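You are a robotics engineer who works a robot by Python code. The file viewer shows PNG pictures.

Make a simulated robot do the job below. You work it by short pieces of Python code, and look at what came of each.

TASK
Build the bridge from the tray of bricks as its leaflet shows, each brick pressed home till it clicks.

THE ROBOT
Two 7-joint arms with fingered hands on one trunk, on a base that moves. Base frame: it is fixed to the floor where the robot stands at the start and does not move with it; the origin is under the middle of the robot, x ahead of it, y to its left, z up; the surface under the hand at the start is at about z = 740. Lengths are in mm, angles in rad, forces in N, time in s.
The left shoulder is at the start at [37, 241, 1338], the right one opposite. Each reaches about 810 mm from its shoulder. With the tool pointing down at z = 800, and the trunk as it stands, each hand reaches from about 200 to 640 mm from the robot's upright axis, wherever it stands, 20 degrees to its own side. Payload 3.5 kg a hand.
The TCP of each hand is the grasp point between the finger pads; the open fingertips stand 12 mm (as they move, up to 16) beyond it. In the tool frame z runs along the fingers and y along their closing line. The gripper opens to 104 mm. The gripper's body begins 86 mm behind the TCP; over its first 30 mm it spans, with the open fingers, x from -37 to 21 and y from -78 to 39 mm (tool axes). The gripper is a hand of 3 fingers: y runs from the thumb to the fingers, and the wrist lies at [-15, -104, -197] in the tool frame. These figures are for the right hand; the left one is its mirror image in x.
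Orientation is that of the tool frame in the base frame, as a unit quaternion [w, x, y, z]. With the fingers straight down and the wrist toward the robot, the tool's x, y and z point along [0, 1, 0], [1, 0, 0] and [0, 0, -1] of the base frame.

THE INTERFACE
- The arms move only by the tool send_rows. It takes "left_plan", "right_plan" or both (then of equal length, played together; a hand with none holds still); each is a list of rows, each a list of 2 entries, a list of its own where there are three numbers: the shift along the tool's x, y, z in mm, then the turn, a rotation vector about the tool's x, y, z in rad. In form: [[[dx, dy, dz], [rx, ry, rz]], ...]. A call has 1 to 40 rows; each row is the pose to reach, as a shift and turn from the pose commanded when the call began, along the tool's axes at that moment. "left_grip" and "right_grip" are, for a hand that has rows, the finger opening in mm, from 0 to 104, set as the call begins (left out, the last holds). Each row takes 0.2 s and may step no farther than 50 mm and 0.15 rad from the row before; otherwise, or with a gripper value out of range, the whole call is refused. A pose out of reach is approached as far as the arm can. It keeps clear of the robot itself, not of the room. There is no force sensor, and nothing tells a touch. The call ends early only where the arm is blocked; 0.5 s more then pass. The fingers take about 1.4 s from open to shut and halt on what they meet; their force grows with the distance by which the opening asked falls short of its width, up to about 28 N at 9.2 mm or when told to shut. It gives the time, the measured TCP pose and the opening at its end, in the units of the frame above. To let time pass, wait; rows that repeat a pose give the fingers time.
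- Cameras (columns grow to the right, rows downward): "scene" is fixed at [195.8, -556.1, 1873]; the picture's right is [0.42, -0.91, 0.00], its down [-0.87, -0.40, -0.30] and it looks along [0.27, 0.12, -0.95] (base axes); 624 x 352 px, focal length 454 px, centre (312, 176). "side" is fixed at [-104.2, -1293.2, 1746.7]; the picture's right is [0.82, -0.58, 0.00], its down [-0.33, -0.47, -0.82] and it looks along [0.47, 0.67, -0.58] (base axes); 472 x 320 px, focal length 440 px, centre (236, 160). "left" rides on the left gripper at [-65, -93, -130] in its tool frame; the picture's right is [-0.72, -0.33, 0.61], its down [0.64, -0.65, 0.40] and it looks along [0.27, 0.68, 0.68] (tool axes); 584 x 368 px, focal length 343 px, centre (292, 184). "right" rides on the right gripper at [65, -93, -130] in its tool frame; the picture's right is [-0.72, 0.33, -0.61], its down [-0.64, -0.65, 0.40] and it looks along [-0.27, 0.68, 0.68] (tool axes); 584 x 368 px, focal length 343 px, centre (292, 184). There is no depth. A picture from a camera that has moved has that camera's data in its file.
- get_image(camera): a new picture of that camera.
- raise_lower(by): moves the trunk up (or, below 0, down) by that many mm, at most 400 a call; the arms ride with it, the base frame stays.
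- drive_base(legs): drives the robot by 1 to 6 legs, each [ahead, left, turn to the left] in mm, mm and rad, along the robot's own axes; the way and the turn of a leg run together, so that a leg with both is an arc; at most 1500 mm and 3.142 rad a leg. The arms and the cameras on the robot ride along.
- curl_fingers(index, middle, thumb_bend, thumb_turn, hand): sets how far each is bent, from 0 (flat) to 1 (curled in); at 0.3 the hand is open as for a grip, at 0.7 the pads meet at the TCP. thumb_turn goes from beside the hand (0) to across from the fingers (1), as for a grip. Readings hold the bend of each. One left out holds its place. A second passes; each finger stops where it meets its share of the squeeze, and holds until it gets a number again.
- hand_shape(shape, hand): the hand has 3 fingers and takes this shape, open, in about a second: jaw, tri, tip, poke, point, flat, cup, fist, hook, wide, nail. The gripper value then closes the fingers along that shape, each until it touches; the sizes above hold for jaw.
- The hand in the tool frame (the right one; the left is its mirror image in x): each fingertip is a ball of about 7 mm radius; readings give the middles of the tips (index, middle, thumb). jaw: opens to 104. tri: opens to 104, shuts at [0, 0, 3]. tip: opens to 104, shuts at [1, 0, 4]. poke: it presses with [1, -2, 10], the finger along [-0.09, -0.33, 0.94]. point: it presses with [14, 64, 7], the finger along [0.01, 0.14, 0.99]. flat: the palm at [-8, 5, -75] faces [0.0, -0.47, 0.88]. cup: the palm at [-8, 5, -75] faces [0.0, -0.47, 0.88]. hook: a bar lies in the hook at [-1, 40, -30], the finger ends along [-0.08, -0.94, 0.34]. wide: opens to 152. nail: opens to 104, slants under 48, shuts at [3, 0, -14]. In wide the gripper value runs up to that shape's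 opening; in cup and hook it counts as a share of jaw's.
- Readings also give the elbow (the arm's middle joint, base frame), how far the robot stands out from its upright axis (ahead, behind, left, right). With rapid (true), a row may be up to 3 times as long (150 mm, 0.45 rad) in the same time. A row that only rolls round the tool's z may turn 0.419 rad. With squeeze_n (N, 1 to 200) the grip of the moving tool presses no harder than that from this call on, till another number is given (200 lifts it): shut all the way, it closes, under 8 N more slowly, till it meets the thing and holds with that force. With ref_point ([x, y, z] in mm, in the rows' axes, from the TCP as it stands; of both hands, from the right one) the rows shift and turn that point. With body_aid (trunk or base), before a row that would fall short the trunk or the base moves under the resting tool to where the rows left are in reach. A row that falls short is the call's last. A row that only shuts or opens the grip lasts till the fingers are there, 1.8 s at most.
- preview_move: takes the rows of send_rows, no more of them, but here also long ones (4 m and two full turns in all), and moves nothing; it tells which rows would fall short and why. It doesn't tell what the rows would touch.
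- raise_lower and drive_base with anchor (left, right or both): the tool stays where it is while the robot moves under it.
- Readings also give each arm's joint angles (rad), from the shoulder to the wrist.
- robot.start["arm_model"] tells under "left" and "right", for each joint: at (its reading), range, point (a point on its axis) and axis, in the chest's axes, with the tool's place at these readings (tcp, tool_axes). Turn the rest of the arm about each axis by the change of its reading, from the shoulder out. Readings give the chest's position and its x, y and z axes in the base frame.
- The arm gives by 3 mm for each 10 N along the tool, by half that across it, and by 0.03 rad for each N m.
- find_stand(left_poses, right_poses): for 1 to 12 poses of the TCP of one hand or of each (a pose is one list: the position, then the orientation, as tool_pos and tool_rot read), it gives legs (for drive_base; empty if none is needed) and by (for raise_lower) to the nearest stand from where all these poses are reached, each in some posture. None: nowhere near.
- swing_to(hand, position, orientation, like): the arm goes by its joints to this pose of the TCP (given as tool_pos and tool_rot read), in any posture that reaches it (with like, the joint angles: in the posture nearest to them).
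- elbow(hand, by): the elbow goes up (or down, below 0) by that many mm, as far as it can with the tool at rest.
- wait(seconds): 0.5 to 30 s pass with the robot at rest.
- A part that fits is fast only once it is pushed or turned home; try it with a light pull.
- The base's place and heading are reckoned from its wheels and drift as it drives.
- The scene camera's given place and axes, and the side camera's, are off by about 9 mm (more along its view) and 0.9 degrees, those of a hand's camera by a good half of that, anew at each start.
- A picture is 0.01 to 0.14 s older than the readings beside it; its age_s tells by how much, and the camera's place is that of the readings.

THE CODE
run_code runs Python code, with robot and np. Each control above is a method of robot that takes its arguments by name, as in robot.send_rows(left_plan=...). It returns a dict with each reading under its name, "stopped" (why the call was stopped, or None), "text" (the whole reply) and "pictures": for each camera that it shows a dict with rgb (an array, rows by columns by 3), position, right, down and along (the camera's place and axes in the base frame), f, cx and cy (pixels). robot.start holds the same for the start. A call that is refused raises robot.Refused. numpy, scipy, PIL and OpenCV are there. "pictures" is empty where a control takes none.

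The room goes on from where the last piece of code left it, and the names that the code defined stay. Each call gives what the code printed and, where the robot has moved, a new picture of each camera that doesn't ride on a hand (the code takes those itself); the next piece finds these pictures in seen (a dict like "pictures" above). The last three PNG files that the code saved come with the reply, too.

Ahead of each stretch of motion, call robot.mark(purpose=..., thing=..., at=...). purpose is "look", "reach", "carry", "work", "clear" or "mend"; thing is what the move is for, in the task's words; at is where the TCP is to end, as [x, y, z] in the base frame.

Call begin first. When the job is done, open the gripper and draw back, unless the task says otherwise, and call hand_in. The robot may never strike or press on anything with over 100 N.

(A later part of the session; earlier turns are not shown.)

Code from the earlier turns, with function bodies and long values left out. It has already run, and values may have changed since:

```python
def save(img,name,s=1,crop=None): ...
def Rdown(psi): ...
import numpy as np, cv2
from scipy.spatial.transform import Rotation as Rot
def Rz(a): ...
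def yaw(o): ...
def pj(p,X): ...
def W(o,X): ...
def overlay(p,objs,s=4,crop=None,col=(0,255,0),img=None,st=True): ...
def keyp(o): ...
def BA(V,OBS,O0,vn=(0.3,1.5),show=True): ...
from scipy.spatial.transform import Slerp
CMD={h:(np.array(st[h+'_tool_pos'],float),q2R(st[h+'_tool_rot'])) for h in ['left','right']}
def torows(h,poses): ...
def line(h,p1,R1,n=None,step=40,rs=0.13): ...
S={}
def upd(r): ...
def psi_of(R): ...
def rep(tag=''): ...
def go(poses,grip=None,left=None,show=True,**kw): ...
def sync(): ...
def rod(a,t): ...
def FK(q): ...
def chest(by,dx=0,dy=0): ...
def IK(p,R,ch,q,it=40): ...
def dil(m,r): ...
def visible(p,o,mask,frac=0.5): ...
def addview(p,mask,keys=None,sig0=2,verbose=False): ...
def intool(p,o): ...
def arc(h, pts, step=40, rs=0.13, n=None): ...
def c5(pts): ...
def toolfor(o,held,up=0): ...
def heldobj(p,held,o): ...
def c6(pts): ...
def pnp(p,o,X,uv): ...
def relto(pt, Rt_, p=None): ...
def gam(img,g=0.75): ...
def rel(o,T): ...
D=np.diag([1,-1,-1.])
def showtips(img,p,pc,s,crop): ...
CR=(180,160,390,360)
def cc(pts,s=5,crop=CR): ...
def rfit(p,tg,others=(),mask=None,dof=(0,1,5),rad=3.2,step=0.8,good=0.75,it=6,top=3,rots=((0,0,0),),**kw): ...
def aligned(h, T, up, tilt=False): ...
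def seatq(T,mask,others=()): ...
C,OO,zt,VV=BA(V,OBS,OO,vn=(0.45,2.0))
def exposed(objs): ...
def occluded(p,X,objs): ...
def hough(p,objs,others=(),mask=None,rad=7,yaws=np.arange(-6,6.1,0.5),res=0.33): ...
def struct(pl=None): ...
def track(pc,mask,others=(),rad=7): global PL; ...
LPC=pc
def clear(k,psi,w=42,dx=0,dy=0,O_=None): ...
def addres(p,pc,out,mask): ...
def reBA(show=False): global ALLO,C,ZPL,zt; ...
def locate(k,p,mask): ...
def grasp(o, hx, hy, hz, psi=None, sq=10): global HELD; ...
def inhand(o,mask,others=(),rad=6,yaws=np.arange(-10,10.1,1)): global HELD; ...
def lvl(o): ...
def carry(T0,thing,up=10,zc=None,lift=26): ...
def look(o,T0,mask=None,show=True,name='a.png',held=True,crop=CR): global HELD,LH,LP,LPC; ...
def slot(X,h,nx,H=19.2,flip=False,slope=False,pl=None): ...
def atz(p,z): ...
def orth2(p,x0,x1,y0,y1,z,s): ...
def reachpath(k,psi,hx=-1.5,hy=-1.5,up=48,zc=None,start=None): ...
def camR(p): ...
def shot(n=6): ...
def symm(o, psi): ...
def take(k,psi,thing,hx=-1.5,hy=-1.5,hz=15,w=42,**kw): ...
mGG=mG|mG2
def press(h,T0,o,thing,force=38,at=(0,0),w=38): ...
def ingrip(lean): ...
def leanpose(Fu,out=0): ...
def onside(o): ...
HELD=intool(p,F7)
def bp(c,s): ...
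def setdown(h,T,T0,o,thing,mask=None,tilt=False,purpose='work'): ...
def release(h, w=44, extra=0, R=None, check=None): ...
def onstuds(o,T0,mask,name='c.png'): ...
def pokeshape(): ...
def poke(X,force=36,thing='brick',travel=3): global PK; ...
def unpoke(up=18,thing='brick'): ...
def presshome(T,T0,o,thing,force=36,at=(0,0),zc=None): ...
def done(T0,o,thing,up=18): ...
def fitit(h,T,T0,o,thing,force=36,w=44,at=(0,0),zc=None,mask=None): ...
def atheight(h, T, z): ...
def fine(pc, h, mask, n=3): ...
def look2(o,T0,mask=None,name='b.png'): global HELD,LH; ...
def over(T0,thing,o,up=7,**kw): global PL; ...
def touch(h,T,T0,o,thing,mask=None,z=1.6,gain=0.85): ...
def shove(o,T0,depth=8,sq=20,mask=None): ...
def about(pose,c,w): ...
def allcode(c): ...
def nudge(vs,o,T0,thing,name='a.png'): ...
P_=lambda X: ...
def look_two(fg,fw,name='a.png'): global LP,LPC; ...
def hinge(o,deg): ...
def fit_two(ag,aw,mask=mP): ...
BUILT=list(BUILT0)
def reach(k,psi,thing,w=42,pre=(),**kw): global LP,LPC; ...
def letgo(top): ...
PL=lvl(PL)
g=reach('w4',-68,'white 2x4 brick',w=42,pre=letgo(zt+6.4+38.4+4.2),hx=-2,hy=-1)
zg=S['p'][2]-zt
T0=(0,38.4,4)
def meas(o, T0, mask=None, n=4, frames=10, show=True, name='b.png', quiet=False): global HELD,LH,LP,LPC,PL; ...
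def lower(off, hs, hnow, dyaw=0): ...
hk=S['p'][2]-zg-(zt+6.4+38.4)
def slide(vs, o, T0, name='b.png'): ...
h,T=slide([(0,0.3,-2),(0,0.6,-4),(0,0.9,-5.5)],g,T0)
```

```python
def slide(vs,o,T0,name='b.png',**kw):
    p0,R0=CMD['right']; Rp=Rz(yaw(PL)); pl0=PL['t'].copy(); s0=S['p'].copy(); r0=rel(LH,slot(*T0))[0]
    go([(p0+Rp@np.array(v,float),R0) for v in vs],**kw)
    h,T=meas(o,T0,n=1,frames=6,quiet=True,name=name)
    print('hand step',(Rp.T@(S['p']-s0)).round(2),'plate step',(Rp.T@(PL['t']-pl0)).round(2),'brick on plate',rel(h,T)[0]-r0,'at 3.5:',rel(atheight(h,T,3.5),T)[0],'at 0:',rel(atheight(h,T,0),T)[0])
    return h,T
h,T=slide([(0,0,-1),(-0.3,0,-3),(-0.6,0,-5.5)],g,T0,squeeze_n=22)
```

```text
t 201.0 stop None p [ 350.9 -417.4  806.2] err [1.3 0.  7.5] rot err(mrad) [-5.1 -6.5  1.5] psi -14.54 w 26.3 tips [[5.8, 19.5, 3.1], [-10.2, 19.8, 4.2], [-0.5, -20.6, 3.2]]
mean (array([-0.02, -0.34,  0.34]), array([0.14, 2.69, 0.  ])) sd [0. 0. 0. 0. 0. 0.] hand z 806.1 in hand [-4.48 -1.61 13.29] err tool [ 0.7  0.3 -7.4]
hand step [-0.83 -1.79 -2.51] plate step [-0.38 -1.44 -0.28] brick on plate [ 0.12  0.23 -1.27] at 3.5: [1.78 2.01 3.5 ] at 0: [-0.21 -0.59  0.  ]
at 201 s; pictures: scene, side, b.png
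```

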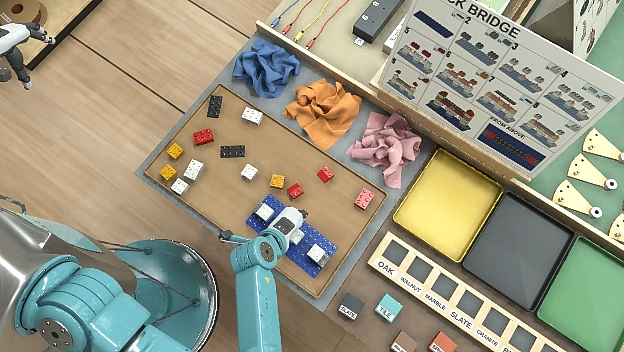

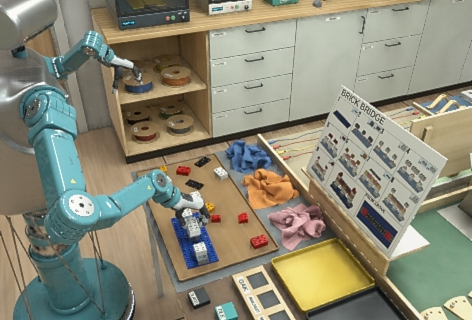

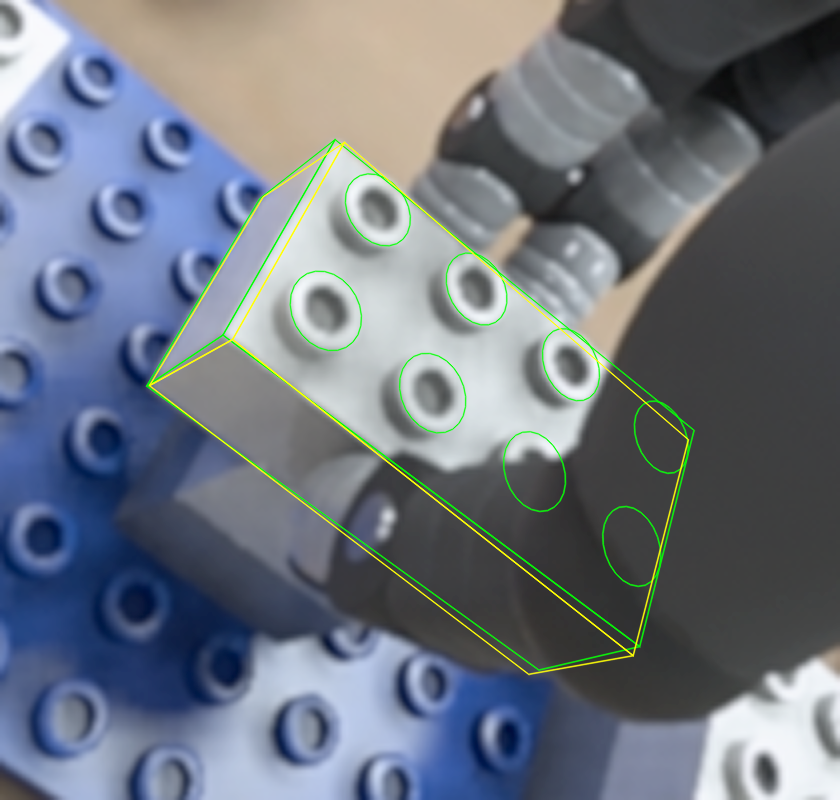

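```python
h,T=slide([(-0.4,0,-1.5),(-1.0,0.3,-3.5),(-1.4,0.5,-5)],g,T0,squeeze_n=28)
```

```text
t 201.8 stop None p [ 351.1 -416.9  804.2] err [ 2.3  1.8 10.5] rot err(mrad) [-6.7 -7.7 -0.1] psi -14.63 w 25.9 tips [[6.7, 19.3, 3.3], [-11.0, 19.2, 4.2], [0.1, -20.8, 2.4]]
mean (array([-0.03, -0.56, -0.47]), array([0.  , 0.38, 0.11])) sd [0. 0. 0. 0. 0. 0.] hand z 804.41 in hand [-3.89 -1.83 12.79] err tool [  2.6   0.2 -10.7]
hand step [ 0.43  0.71 -1.69] plate step [ 1.14  1.03 -0.41] brick on plate [-0.01 -0.22 -0.81] at 3.5: [2.24 2.43 3.5 ] at 0: [ 0.24 -0.21  0.  ]
at 202 s; pictures: scene, side, b.png
```

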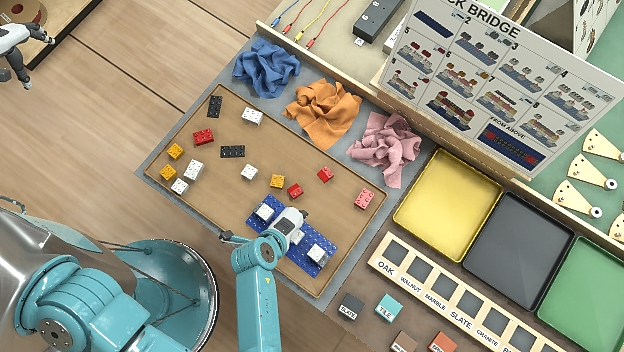

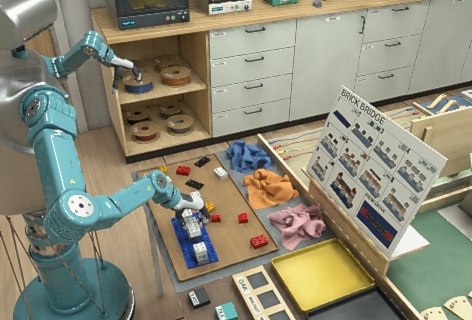

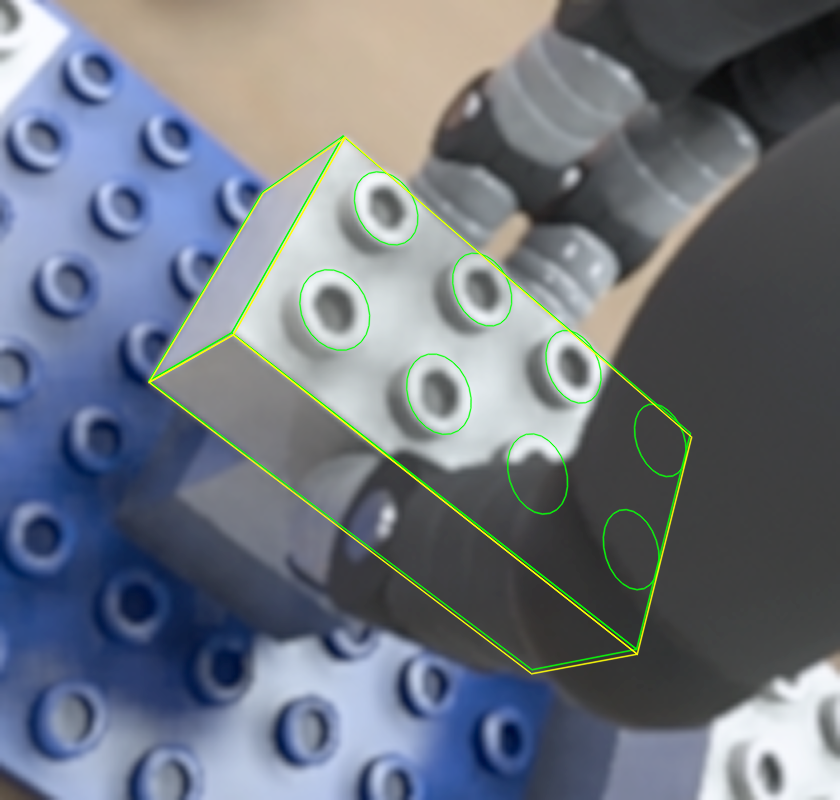

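```python
h,T=slide([(0.8,0,5),(1.6,0,10),(1.8,0,12.5),(1.8,0,14)],g,T0,squeeze_n=14); print(PL['t'],PL['R'][2])
```

```text
t 203.0 stop None p [ 349.4 -417.2  807.3] err [ 0.2 -0.3 -0.4] rot err(mrad) [1.6 1.2 1.5] psi -14.54 w 25.7 tips [[6.5, 19.4, 4.0], [-10.8, 19.6, 4.0], [-0.1, -22.0, 3.1]]
mean (array([-0.03, -0.45, -0.48]), array([ 0.17,  0.3 , -0.02])) sd [0. 0. 0. 0. 0. 0.] hand z 806.97 in hand [-4.22 -1.55 14.79] err tool [ 0.4 -1.5  0.7]
hand step [-0.47  1.5   2.57] plate step [-0.78  1.66  0.59] brick on plate [ 0.    0.11 -0.01] at 3.5: [2.21 2.48 3.5 ] at 0: [ 0.24 -0.1   0.  ]
[ 344.90265592 -419.50241824  747.87158205] [0.00609795 0.00138317 0.99998045]
at 203 s; pictures: scene, side, b.png
```

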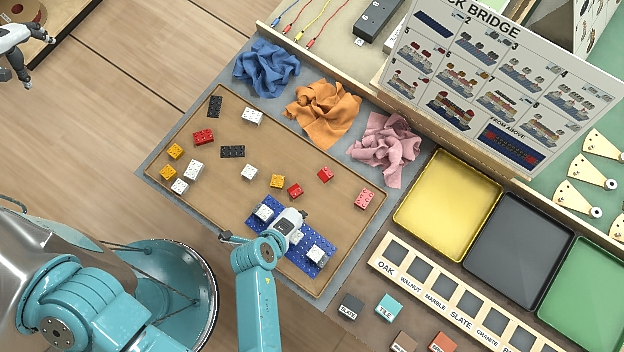

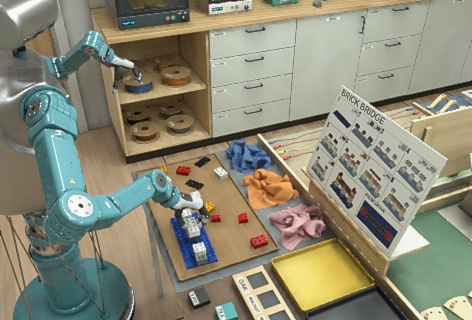

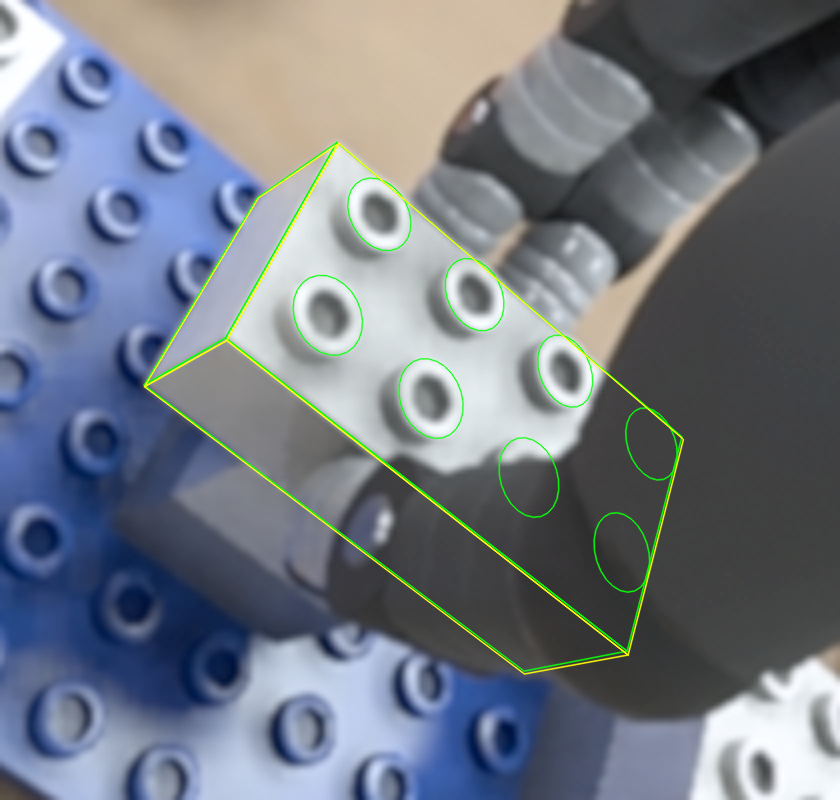

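```python
h,T=slide([(0,0,1.5),(0,0,3)],g,T0); print(PL['t'],PL['R'][2])
```

```text
t 203.8 stop None p [ 348.7 -416.   808. ] err [-0.5  0.9 -2.7] rot err(mrad) [0.4 2.8 1.5] psi -14.54 w 25.6 tips [[6.5, 19.4, 4.0], [-10.8, 19.6, 4.0], [-0.1, -22.0, 3.1]]
mean (array([-0.04, -0.48, -0.41]), array([ 0.04,  0.27, -0.07])) sd [0. 0. 0. 0. 0. 0.] hand z 809.23 in hand [-4.66 -1.55 14.61] err tool [ 0.1 -1.8  1.5]
hand step [-0.3   0.28  2.25] plate step [-2.1   0.22  2.38] brick on plate [-0.01 -0.03  0.07] at 3.5: [2.02 2.35 3.5 ] at 0: [ 0.17 -0.18  0.  ]
[ 344.14767421 -421.47411853  750.24705553] [-2.37931887e-02 -4.50866778e-04  9.99716800e-01]
at 204 s; pictures: scene, side, b.png
```

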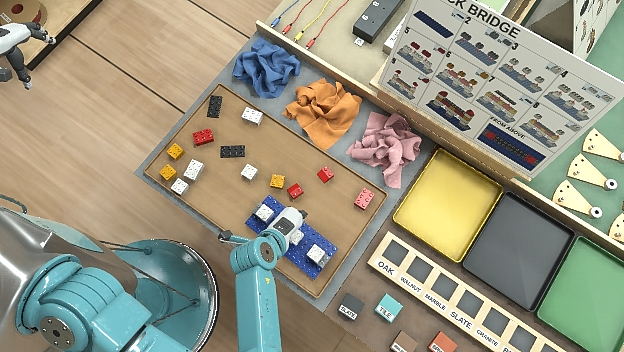

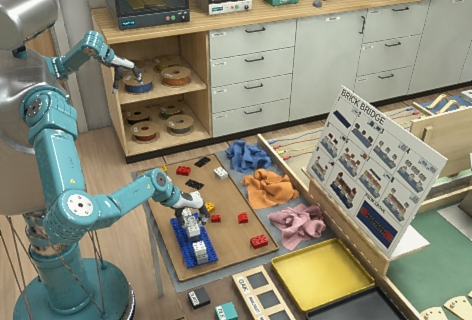

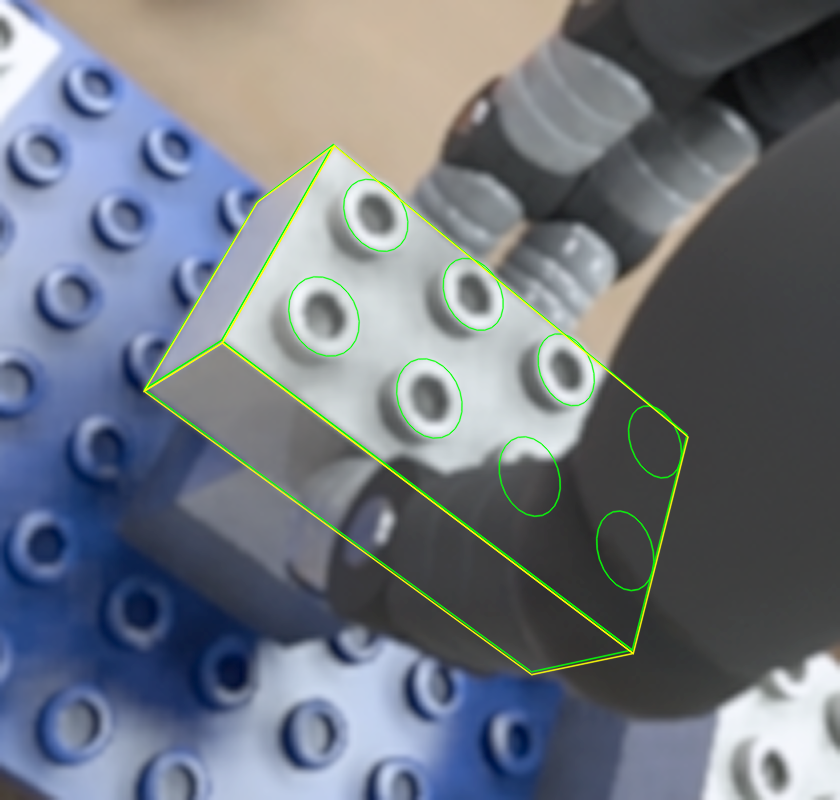

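```python
def putback(dz,thing):
    p0,R0=CMD['right']; robot.mark(purpose='clear',thing=thing,at=(p0-[0,0,dz]).tolist())
    go([(p0-[0,0,dz*0.7],R0),(p0-[0,0,dz],R0)])
    global PL
    PL=lvl(PL); PL['t'][2]=zt
def top(): return zt+6.4+max(s[1]+(s[3] if len(s)>3 else 19.2) for s in BUILT)+4.2
putback(3.2,'white 2x4 brick'); BUILT.append(T0)
OO['w3a']=symm(OO['w3a'],2); print(clear('w3a',2,40,dx=-8),top())
g=reach('w3a',2,'white 2x3 brick',w=40,pre=letgo(top()),hx=8.5,hy=-1)
save(gam(overlay(LPC,[g],2)),'b.png'); print(g['t']-OO['w3a']['t'])
```

```text
t 204.6 stop None p [ 350.  -416.5  806.9] err [ 0.8  0.4 -0.6] rot err(mrad) [1.6 1.2 1.5] psi -14.54 w 25.5 tips [[6.5, 19.4, 4.0], [-10.8, 19.6, 4.0], [-0.1, -22.0, 3.1]]
{} 815.8908600875862
 t 208.8 stop None p [ 602.2 -204.1  797.1] err [-2.   1.4  1.4] rot err(mrad) [-4.3  1.3  1.9] psi 2.11 w 39.8 tips [[6.0, 27.0, 4.0], [-11.7, 26.4, 3.8], [-0.2, -28.2, 3.5]]
w3a hough 0.53 (np.float64(-4.0), np.float64(1.6), -2.0, 5) q 0.93 [ 597.6 -194.7  750. ] 90.1
w3a hough 0.54 (np.float64(-3.6), np.float64(1.6), -1.5, 5) q 0.93 [ 597.6 -194.7  750. ] 90.1
[-5.25080177  2.32813724  2.32125423]
at 209 s; pictures: scene, side, b.png
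```

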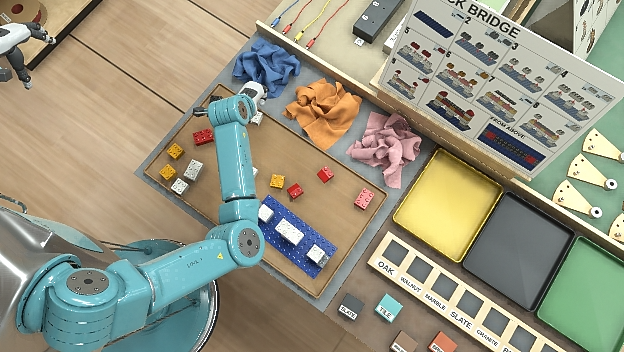

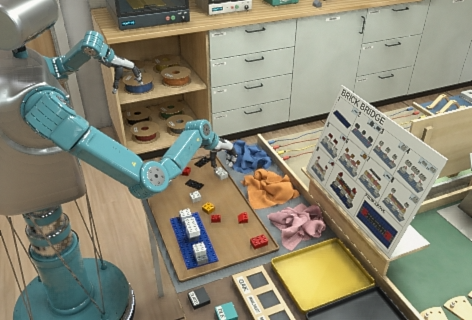

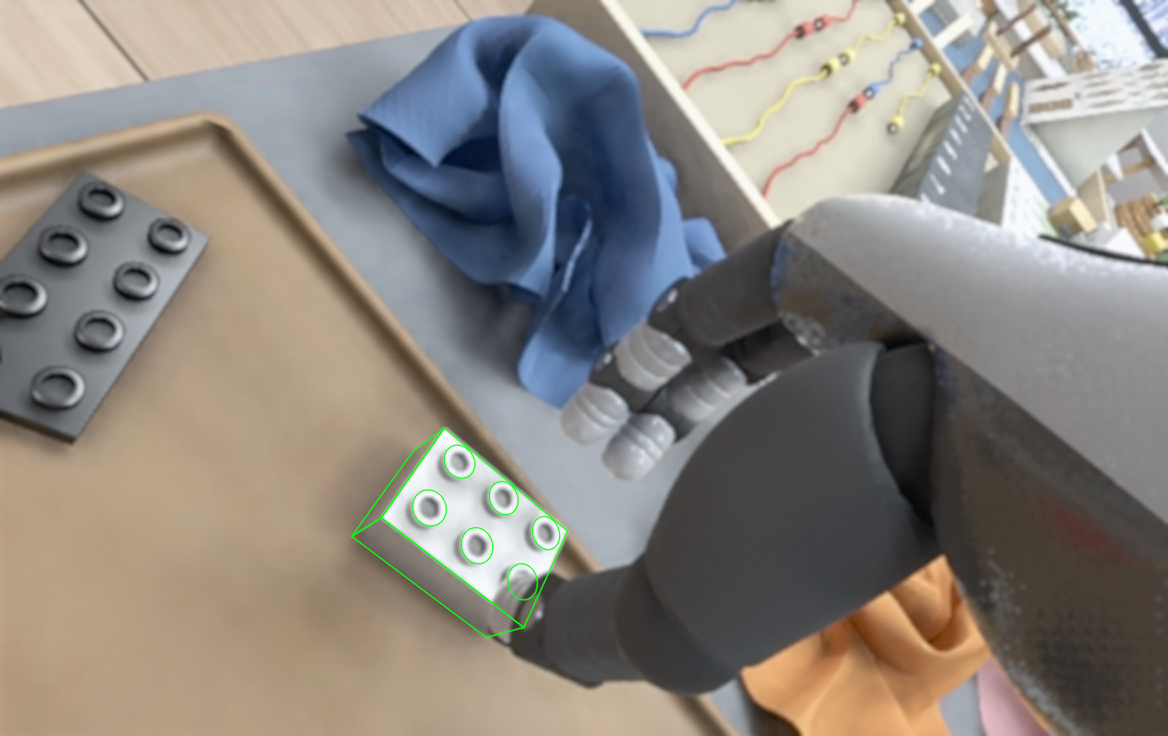

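```python
def ray(pc,uv,z):
    d=pc['along']+pc['right']*(uv[0]-pc['cx'])/pc['f']+pc['down']*(uv[1]-pc['cy'])/pc['f']; return pc['position']+d*(z-pc['position'][2])/d[2]
save(gam(overlay(LPC,[],6,(180,160,340,320))),'a.png')
for uv,z in [((418,368),758),((455,410),758),((640,622),758),((405,370),750),((430,400),750)]:
    X=ray(LPC,np.array(uv)/2,z); print(uv,(g['R'].T@(X-g['t'])).round(1))
```

```text
(418, 368) [ 38.8 -33.8   8. ]
(455, 410) [ 22.2 -30.8   8. ]
(640, 622) [-66.  -14.5   8. ]
(405, 370) [ 40.8 -35.8  -0. ]
(430, 400) [ 29.  -33.3  -0. ]
at 209 s; pictures: a.png
```

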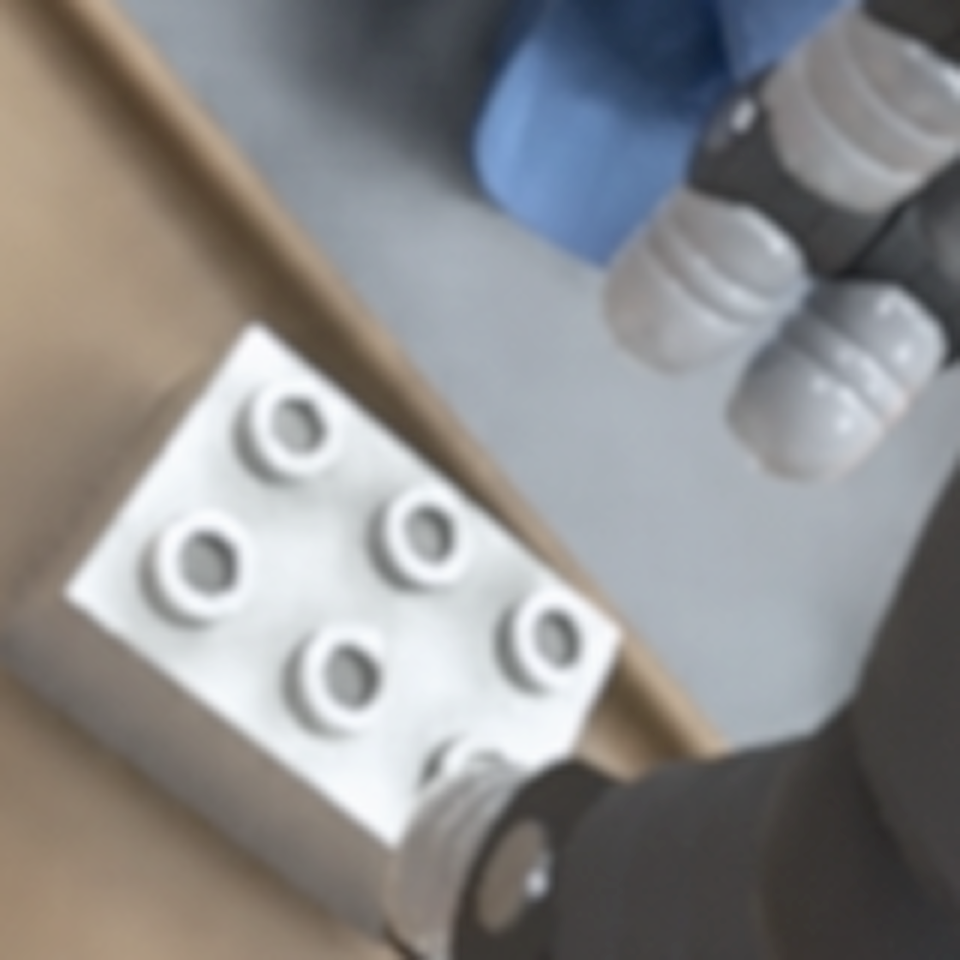

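```python
grasp(g,8.5,-1,18.8,sq=12)
p,pc,h=inhand(g,mGG); save(gam(overlay(pc,[h],3,CR)),'a.png')
assert 11<S['right_grip_width']<31 and abs(HELD[0][2]-19)<2.5
OO.pop('w3a')
T0=(-72,38.4,3)
def carry(T0,thing,up=10,zc=None,lift=26,via=None):
    T=lvl(slot(*T0)); a=np.degrees(Rot.from_matrix(HELD[1]@D).as_rotvec())
    hd=(HELD[0],Rot.from_rotvec([0,0,np.radians(a[2])]).as_matrix()@D) if abs(a[2])<90 else HELD
    pt,Rt_=toolfor(T,hd,up); Rt_=Rdown(psi_of(Rt_)); p0_,R0_=CMD['right']
    robot.mark(purpose='carry',thing=thing,at=(pt-[0,0,up]).tolist())
    zc=zc or max(pt[2]+14,p0_[2]+lift+10,top()+HELD[0][2]+10); sl=Slerp([0,1],Rot.from_matrix([R0_,Rt_])); dv=pt-p0_; dv[2]=0; L=np.linalg.norm(dv); u=dv/L
    w=[(p0_+u*2+[0,0,lift],sl(0.02).as_matrix()),(np.r_[(p0_+dv*0.45)[:2],zc],sl(0.55).as_matrix()),(np.r_[(pt-u*5)[:2],zc-3],sl(0.985).as_matrix()),(pt+[0,0,6],Rt_),(pt,Rt_)]
    path=arc('right',w); pv=robot.preview_move(right_plan=torows('right',path))['text']
    if not pv.startswith('every row'): print(pv); raise Exception('reach')
    go(path)
carry(T0,'white 2x3 brick',up=7.5)
h,T=meas(g,T0,n=1,frames=6)
```

```text
t 209.8 stop None p [ 599.6 -202.1  766.2] err [-1.1  2.  -0.8] rot err(mrad) [-4.2  1.4  4.2] psi 0.32 w 39.8 tips [[6.0, 27.0, 4.0], [-11.7, 26.4, 3.8], [-0.2, -28.2, 3.5]]
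 t 210.9 stop None p [ 599.4 -202.2  765.7] err [-1.3  1.9 -1.3] rot err(mrad) [-4.2  1.4  4.2] psi 0.32 w 28.2 tips [[5.8, 20.1, 4.0], [-9.9, 21.2, 4.8], [1.0, -22.4, 2.3]]
held hough 0.5 (np.float64(2.6), np.float64(-0.3), -1.0, 5) q 0.92 [ 8.54 -1.17 18.21] [-0.2 -0.3  1.4] sd 5.4
 t 214.2 stop None p [ 323.7 -499.   817.7] err [-1.   0.6 -0.5] rot err(mrad) [-6.  -2.1  6.3] psi -13.23 w 27.2 tips [[5.8, 20.1, 4.0], [-9.9, 21.2, 4.8], [0.1, -20.8, 3.1]]
0.91 0.75 [-0.95  1.05  6.45  0.38 -0.03  0.31] [ 8.32 -0.88 18.85] [ 344.78 -420.73  748.26] [ 0.0007 -0.0011] 8.1
mean (array([-0.95,  1.05,  6.45]), array([ 0.38, -0.03,  0.31])) sd [0. 0. 0. 0. 0. 0.] hand z 818.34 in hand [ 8.32 -0.88 18.85] err tool [ 0.2 -1.1 -0.1]
at 214 s; pictures: scene, side, a.png, b.png
```

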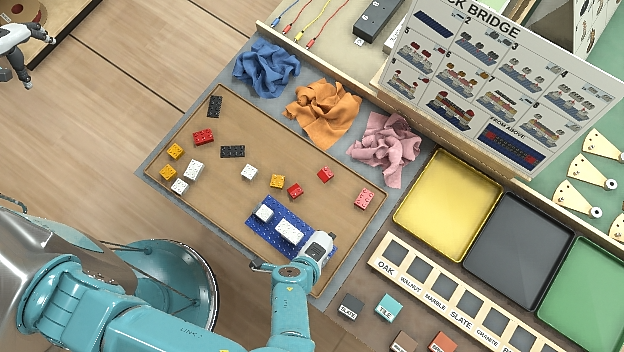

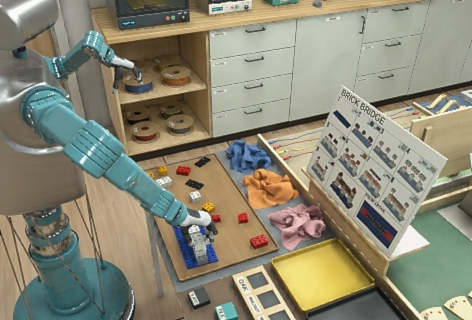

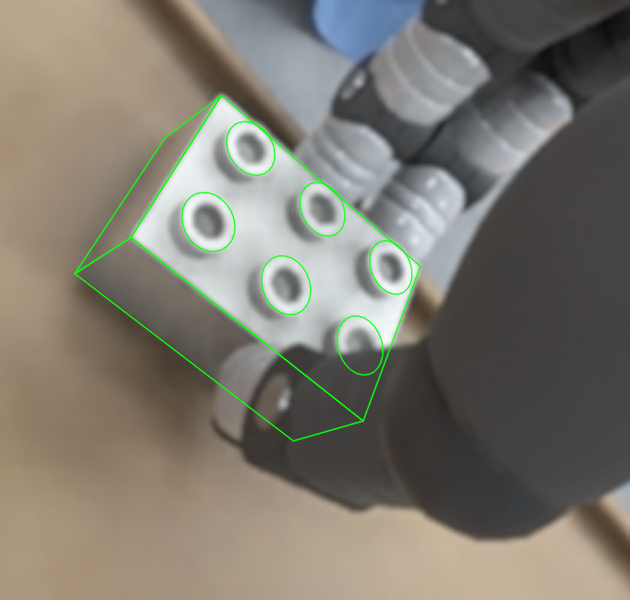

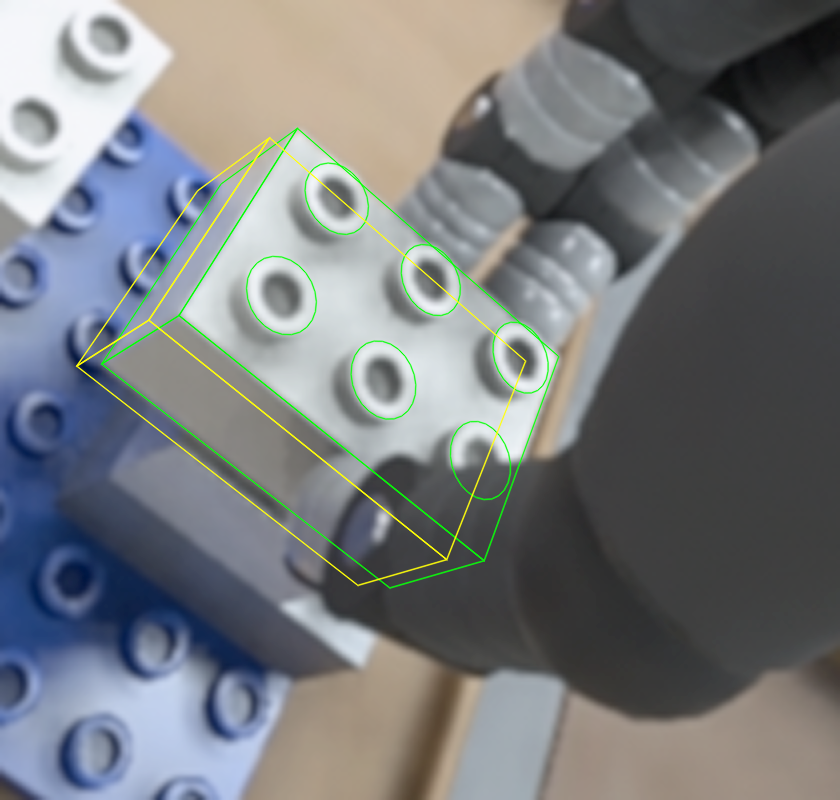

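```python
BIAS=np.array([0.1,0.45,0.48])
def onto(h,T,o,T0,thing,z=2.8,gain=0.9):
    d,a=rel(h,T); d=d+BIAS
    robot.mark(purpose='work',thing=thing,at=(S['p']-T['R']@d).tolist())
    zs=([6.5] if d[2]>8 else [])+[min(d[2],5.4),4.2,z]
    go(lower(d[:2]*gain,zs,d[2],dyaw=-a[2] if abs(a[2])>0.4 else 0))
    h,T=meas(o,T0,n=1,frames=6,quiet=True); print('true about',rel(h,T)[0]+BIAS,'if on stud tops',rel(atheight(h,T,3.65),T)[0]+BIAS); return h,T
h,T=onto(h,T,g,T0,'white 2x3 brick')
```

```text
t 215.0 stop None p [ 326.3 -498.   813.5] err [ 0.1  1.2 -0.6] rot err(mrad) [-2.8  0.3  6.3] psi -13.24 w 27.2 tips [[5.8, 20.1, 4.0], [-9.9, 21.2, 4.8], [0.1, -20.8, 3.1]]
mean (array([-0.09, -0.32,  3.27]), array([ 0.34, -0.31,  0.14])) sd [0. 0. 0. 0. 0. 0.] hand z 814.46 in hand [ 8.49 -0.92 18.64] err tool [ 1.9 -0.1 -0.4]
true about [0.01 0.13 3.75] if on stud tops [0.17 0.41 4.13]
at 215 s; pictures: scene, side, b.png
```

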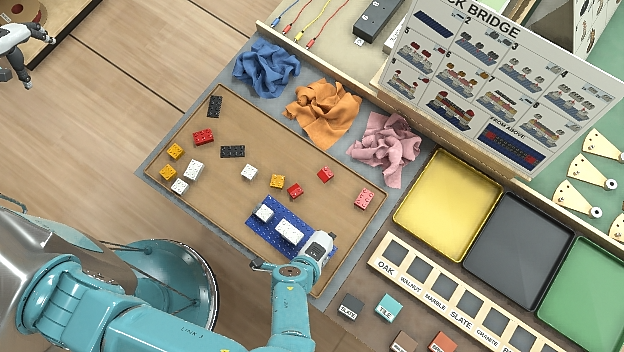

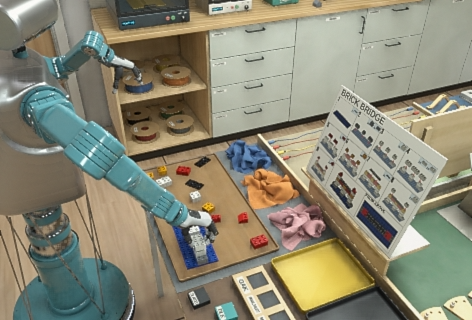

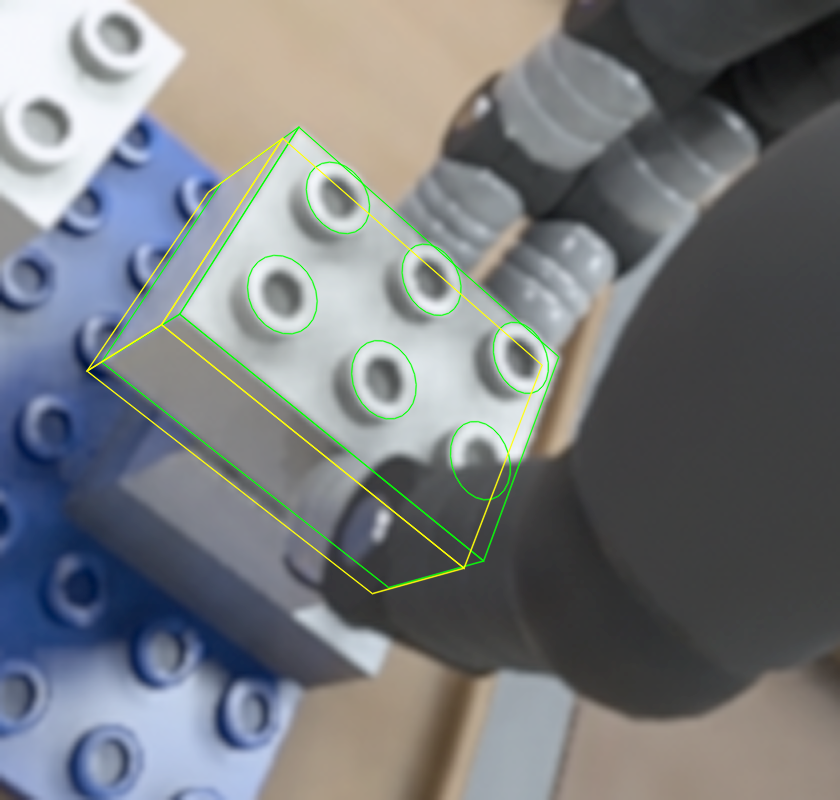

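```python
h,T=slide([(0,0.1,-2.2),(0,0.3,-4.5)],g,T0,name='a.png',squeeze_n=14)
d,a=rel(h,T)
if d[2]<2.4:
    h,T=slide([(0,0,-1.5),(0,0.2,-4.5),(0,0.4,-7.5),(0,0.6,-10.5)],g,T0,squeeze_n=26)
```

```text
t 215.7 stop None p [ 325.5 -498.7  813.3] err [-0.4  0.5  3.7] rot err(mrad) [-6.  -2.1  6.3] psi -13.23 w 26.7 tips [[5.4, 19.3, 3.2], [-11.0, 18.3, 3.8], [-0.3, -21.8, 3.4]]
mean (array([-0.09, -0.39,  2.45]), array([0.25, 0.12, 0.24])) sd [0. 0. 0. 0. 0. 0.] hand z 813.11 in hand [ 8.41 -1.42 18.07] err tool [ 1.4  0.  -3.5]
hand step [-0.45  0.21 -1.35] plate step [-0.56  1.    0.04] brick on plate [ 0.   -0.07 -0.82] at 3.5: [0.37 0.37 3.5 ] at 0: [-1.16 -2.18 -0.  ]
at 216 s; pictures: scene, side, a.png
```

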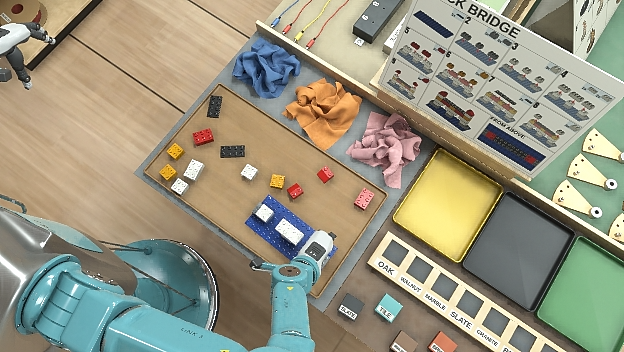

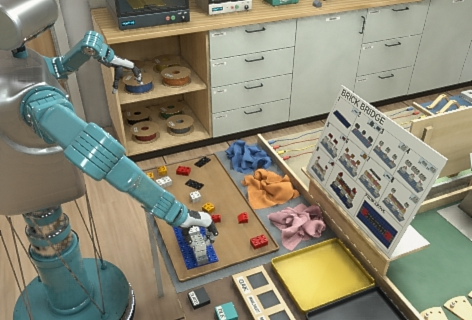

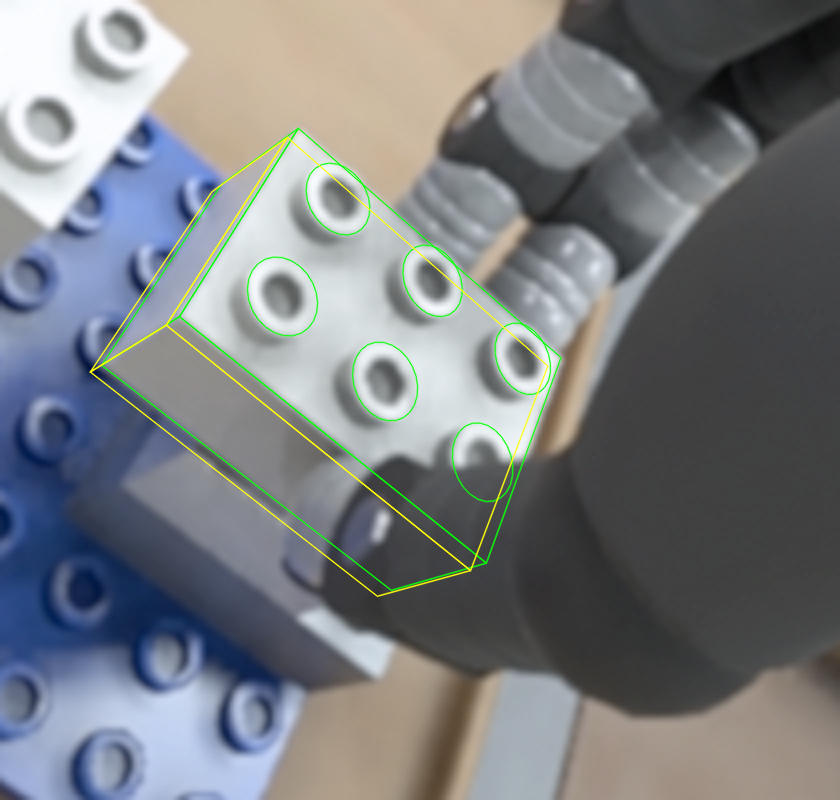

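```python
h,T=slide([(0,0,-1.5),(0,0.2,-4.5),(0,0.4,-8),(0,0.6,-11.5)],g,T0,squeeze_n=26)
```

```text
t 219.2 stop None p [ 327.9 -498.   807.9] err [2.6 1.  9.8] rot err(mrad) [-11.   -8.7   6.3] psi -13.23 w 23.9 tips [[6.9, 18.6, 2.3], [-11.5, 18.5, 3.7], [0.9, -20.4, 3.3]]
mean (array([-0.13, -0.33, -0.38]), array([-0.27,  0.31,  0.02])) sd [0. 0. 0. 0. 0. 0.] hand z 809.52 in hand [ 8.39 -1.8  16.69] err tool [  0.8   1.5 -11.4]
hand step [-0.44 -0.72 -3.59] plate step [-0.48 -0.64  0.59] brick on plate [-0.04  0.06 -2.83] at 3.5: [1.6  2.57 3.5 ] at 0: [ 0.04 -0.04 -0.  ]
at 219 s; pictures: scene, side, b.png
```

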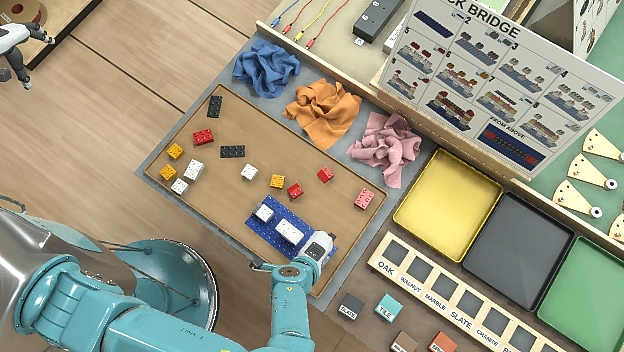

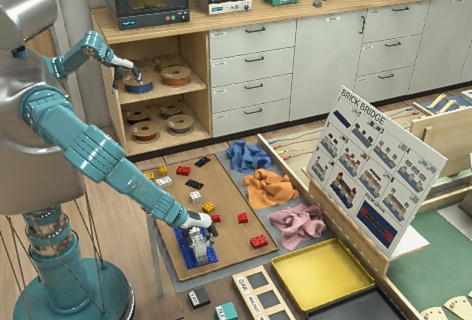

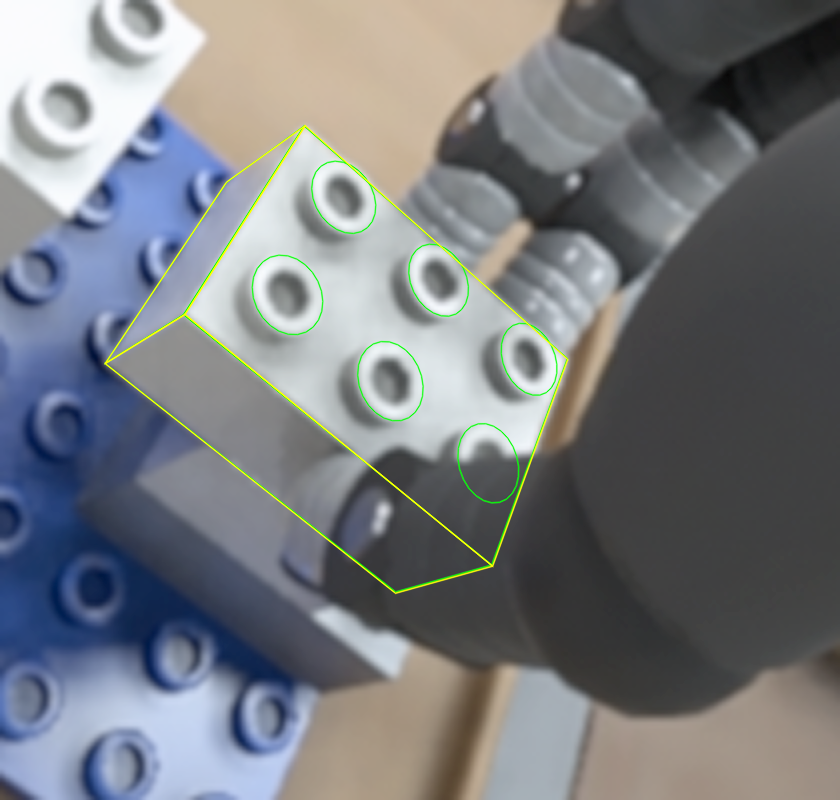

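```python
def pull(o,T0,extra=2.5):
    e=S['p'][2]-CMD['right'][0][2]; z=e+1.8+extra
    h,T=slide([(0,-0.2,z*0.35),(0,-0.5,z*0.7),(0,-0.6,z*0.9),(0,-0.6,z)],o,T0,squeeze_n=14)
    lift=W(PL,[T0[0],0,0])[2]-zt; print('plate lifted here',round(lift,1),PL['R'][2].round(3)); return h,T,lift
h,T,lf=pull(g,T0)
```

```text
t 220.4 stop None p [ 326.  -499.   814.9] err [0.1 0.1 1.1] rot err(mrad) [-5.6  0.7  6.3] psi -13.23 w 25.2 tips [[6.0, 18.9, 4.2], [-11.5, 18.6, 4.1], [1.5, -21.4, 2.7]]
mean (array([-0.07, -0.24, -0.33]), array([-0.11,  0.23,  0.02])) sd [0. 0. 0. 0. 0. 0.] hand z 814.05 in hand [ 8.14 -1.72 18.33] err tool [-0.5 -1.1 -0.2]
hand step [-1.5   1.72  4.53] plate step [-2.64  1.5   1.47] brick on plate [0.06 0.09 0.05] at 3.5: [1.49 2.51 3.5 ] at 0: [0.06 0.   0.  ]
plate lifted here 3.5 [-0.018 -0.002  1.   ]
at 220 s; pictures: scene, side, b.png
```

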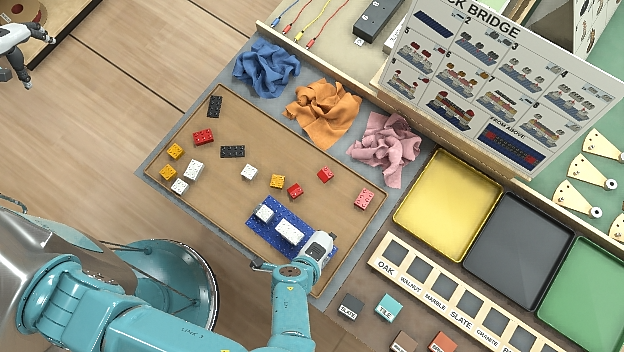

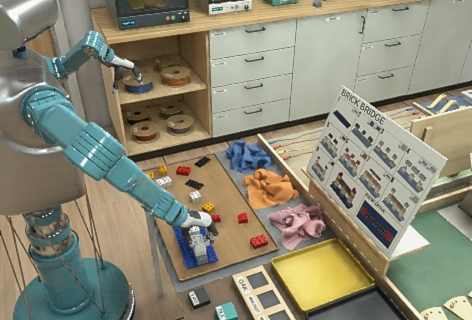

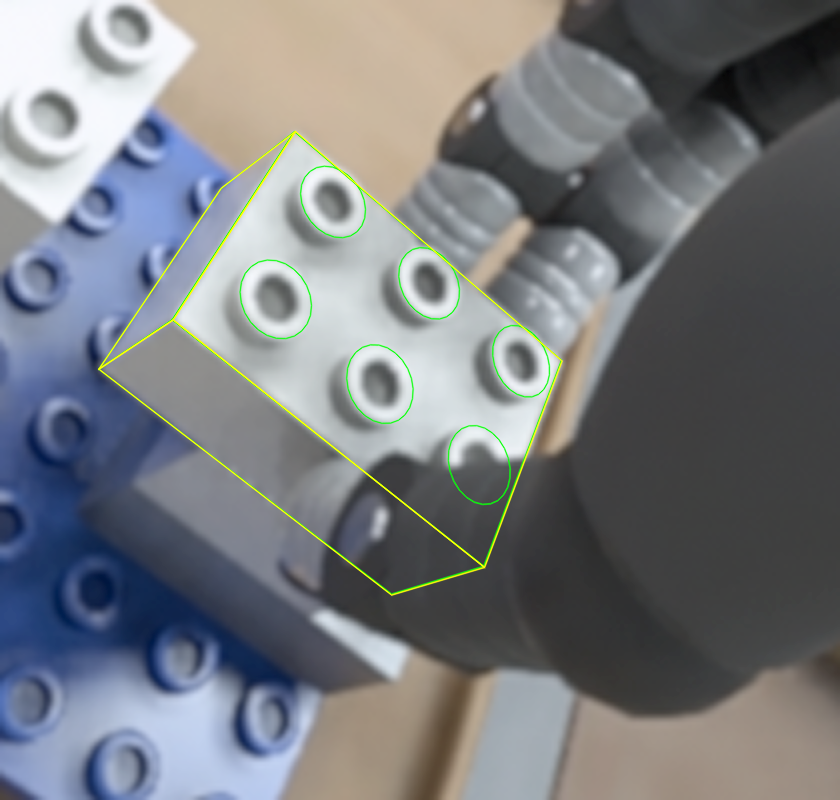

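```python
for psi in (-90,90):
    o=symm(OO['w3b'],psi); print(psi,round(yaw(o),1),clear('w3b',psi,40,dx=8))
    Rg=Rdown(psi); tgt=np.r_[o['t'][:2],zt]-Rg@[-7.5,-1,15.5]
    mid=(atz((CMD['right'][0]+tgt)/2,850),Slerp([0,1],Rot.from_matrix([CMD['right'][1],Rg]))(0.5).as_matrix())
    pv=robot.preview_move(right_plan=torows('right',arc('right',[mid,(tgt+[0,0,35],Rg),(tgt,Rg)]))); print(pv['text'][:700])
print({k:(o['t'][:2].round(0).tolist(),round(yaw(o),1)) for k,o in OO.items()})
```

```text
-90 0.1 {}
right hand would fall short: row 12 (row 12: joint 6, 7 at its end (1 is at the shoulder); short by 4.0 mm and 0.035 rad; another posture of the arm reaches the last pose; with body_aid the robot looks for a place from which the rows are in reach)
right fingertips at the last pose, as now bent (base frame): [[414.0, -141.0, 759.0], [397.0, -141.0, 759.0], [409.0, -100.0, 760.0]]
90 -179.9 {'i:y2b': 2.8}
every row is in reach
right fingertips at the last pose, as now bent (base frame): [[387.0, -101.0, 759.0], [404.0, -101.0, 759.0], [392.0, -142.0, 760.0]]
{'k4a': ([590.0, -87.0], np.float64(15.9)), 'k4b': ([492.0, -189.0], np.float64(116.0)), 'r3a': ([496.0, -102.0], np.float64(132.8)), 'r3b': ([508.0, -558.0], np.float64(-10.9)), 'sL': ([458.0, -386.0], np.float64(58.6)), 'sR': ([531.0, -442.0], np.float64(151.3)), 'w2b': ([455.0, -258.0], np.float64(81.8)), 'w2e': ([348.0, -110.0], np.float64(79.7)), 'w3b': ([402.0, -122.0], np.float64(0.1)), 'y2a': ([429.0, -53.0], np.float64(73.2)), 'y2b': ([369.0, -63.0], np.float64(70.6)), 'y2c': ([462.0, -335.0], np.float64(101.4))}
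at 220 s; pictures: scene, side
```

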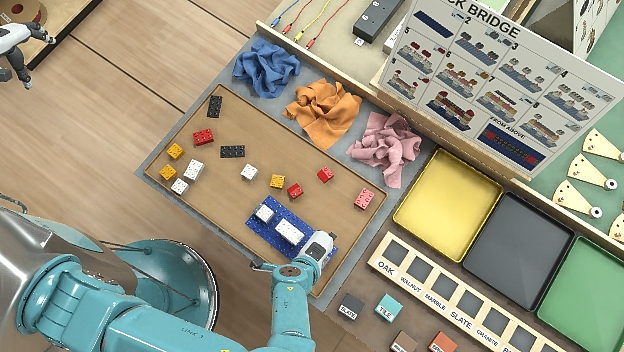

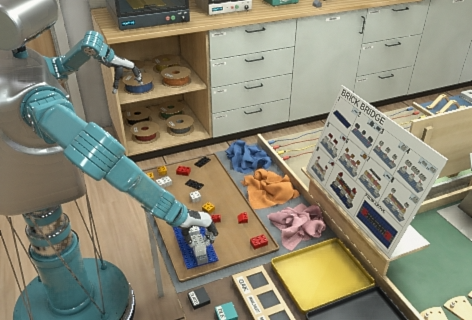

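```python
putback(3.0,'white 2x3 brick'); BUILT.append(T0)
OO['w3b']=symm(OO['w3b'],90)
g=reach('w3b',90,'white 2x3 brick',w=40,pre=letgo(top()),hx=-7.5,hy=-1,zc=846)
print(g['t']-OO['w3b']['t']); OO['w3b']=g
vis=[]
for k in ['y2b','y2a','w2e','r3a']:
    uv=pj(LPC,OO[k]['t'][None]+[0,0,19])[0]; print(k,uv.round())
save(gam(overlay(LPC,[g]+[OO[k] for k in ['y2b','y2a','w2e']],2)),'b.png'); print(S['right_joint angles'])
```

```text
t 221.1 stop None p [ 326.  -498.9  811.6] err [0.1 0.2 0.8] rot err(mrad) [-5.6  0.7  6.3] psi -13.23 w 25.2 tips [[5.3, 19.1, 3.9], [-11.5, 18.6, 4.1], [-0.2, -21.9, 3.2]]
 t 227.3 stop None p [ 394.6 -120.1  795.5] err [ 0.1  0.8 -0.2] rot err(mrad) [-4. -2.  4.] psi 90.23 w 37.9 tips [[6.4, 27.0, 4.0], [-10.4, 26.8, 3.4], [0.9, -28.4, 2.9]]
w3b hough 0.55 (np.float64(-2.6), np.float64(-1.6), -0.5, 3) q 0.89 [ 399.3 -123.5  747.4] 179.6
w3b hough 0.55 (np.float64(-2.6), np.float64(-1.6), -0.5, 3) q 0.89 [ 399.3 -123.6  747.5] 179.5
[-2.72596665 -1.71085765 -0.16276934]
y2b [266. 176.]
y2a [333. 220.]
w2e [205. 204.]
r3a [385. 333.]
[0.607, 0.658, -0.789, 1.857, 1.248, -1.248, -0.82]
at 227 s; pictures: scene, side, b.png
```

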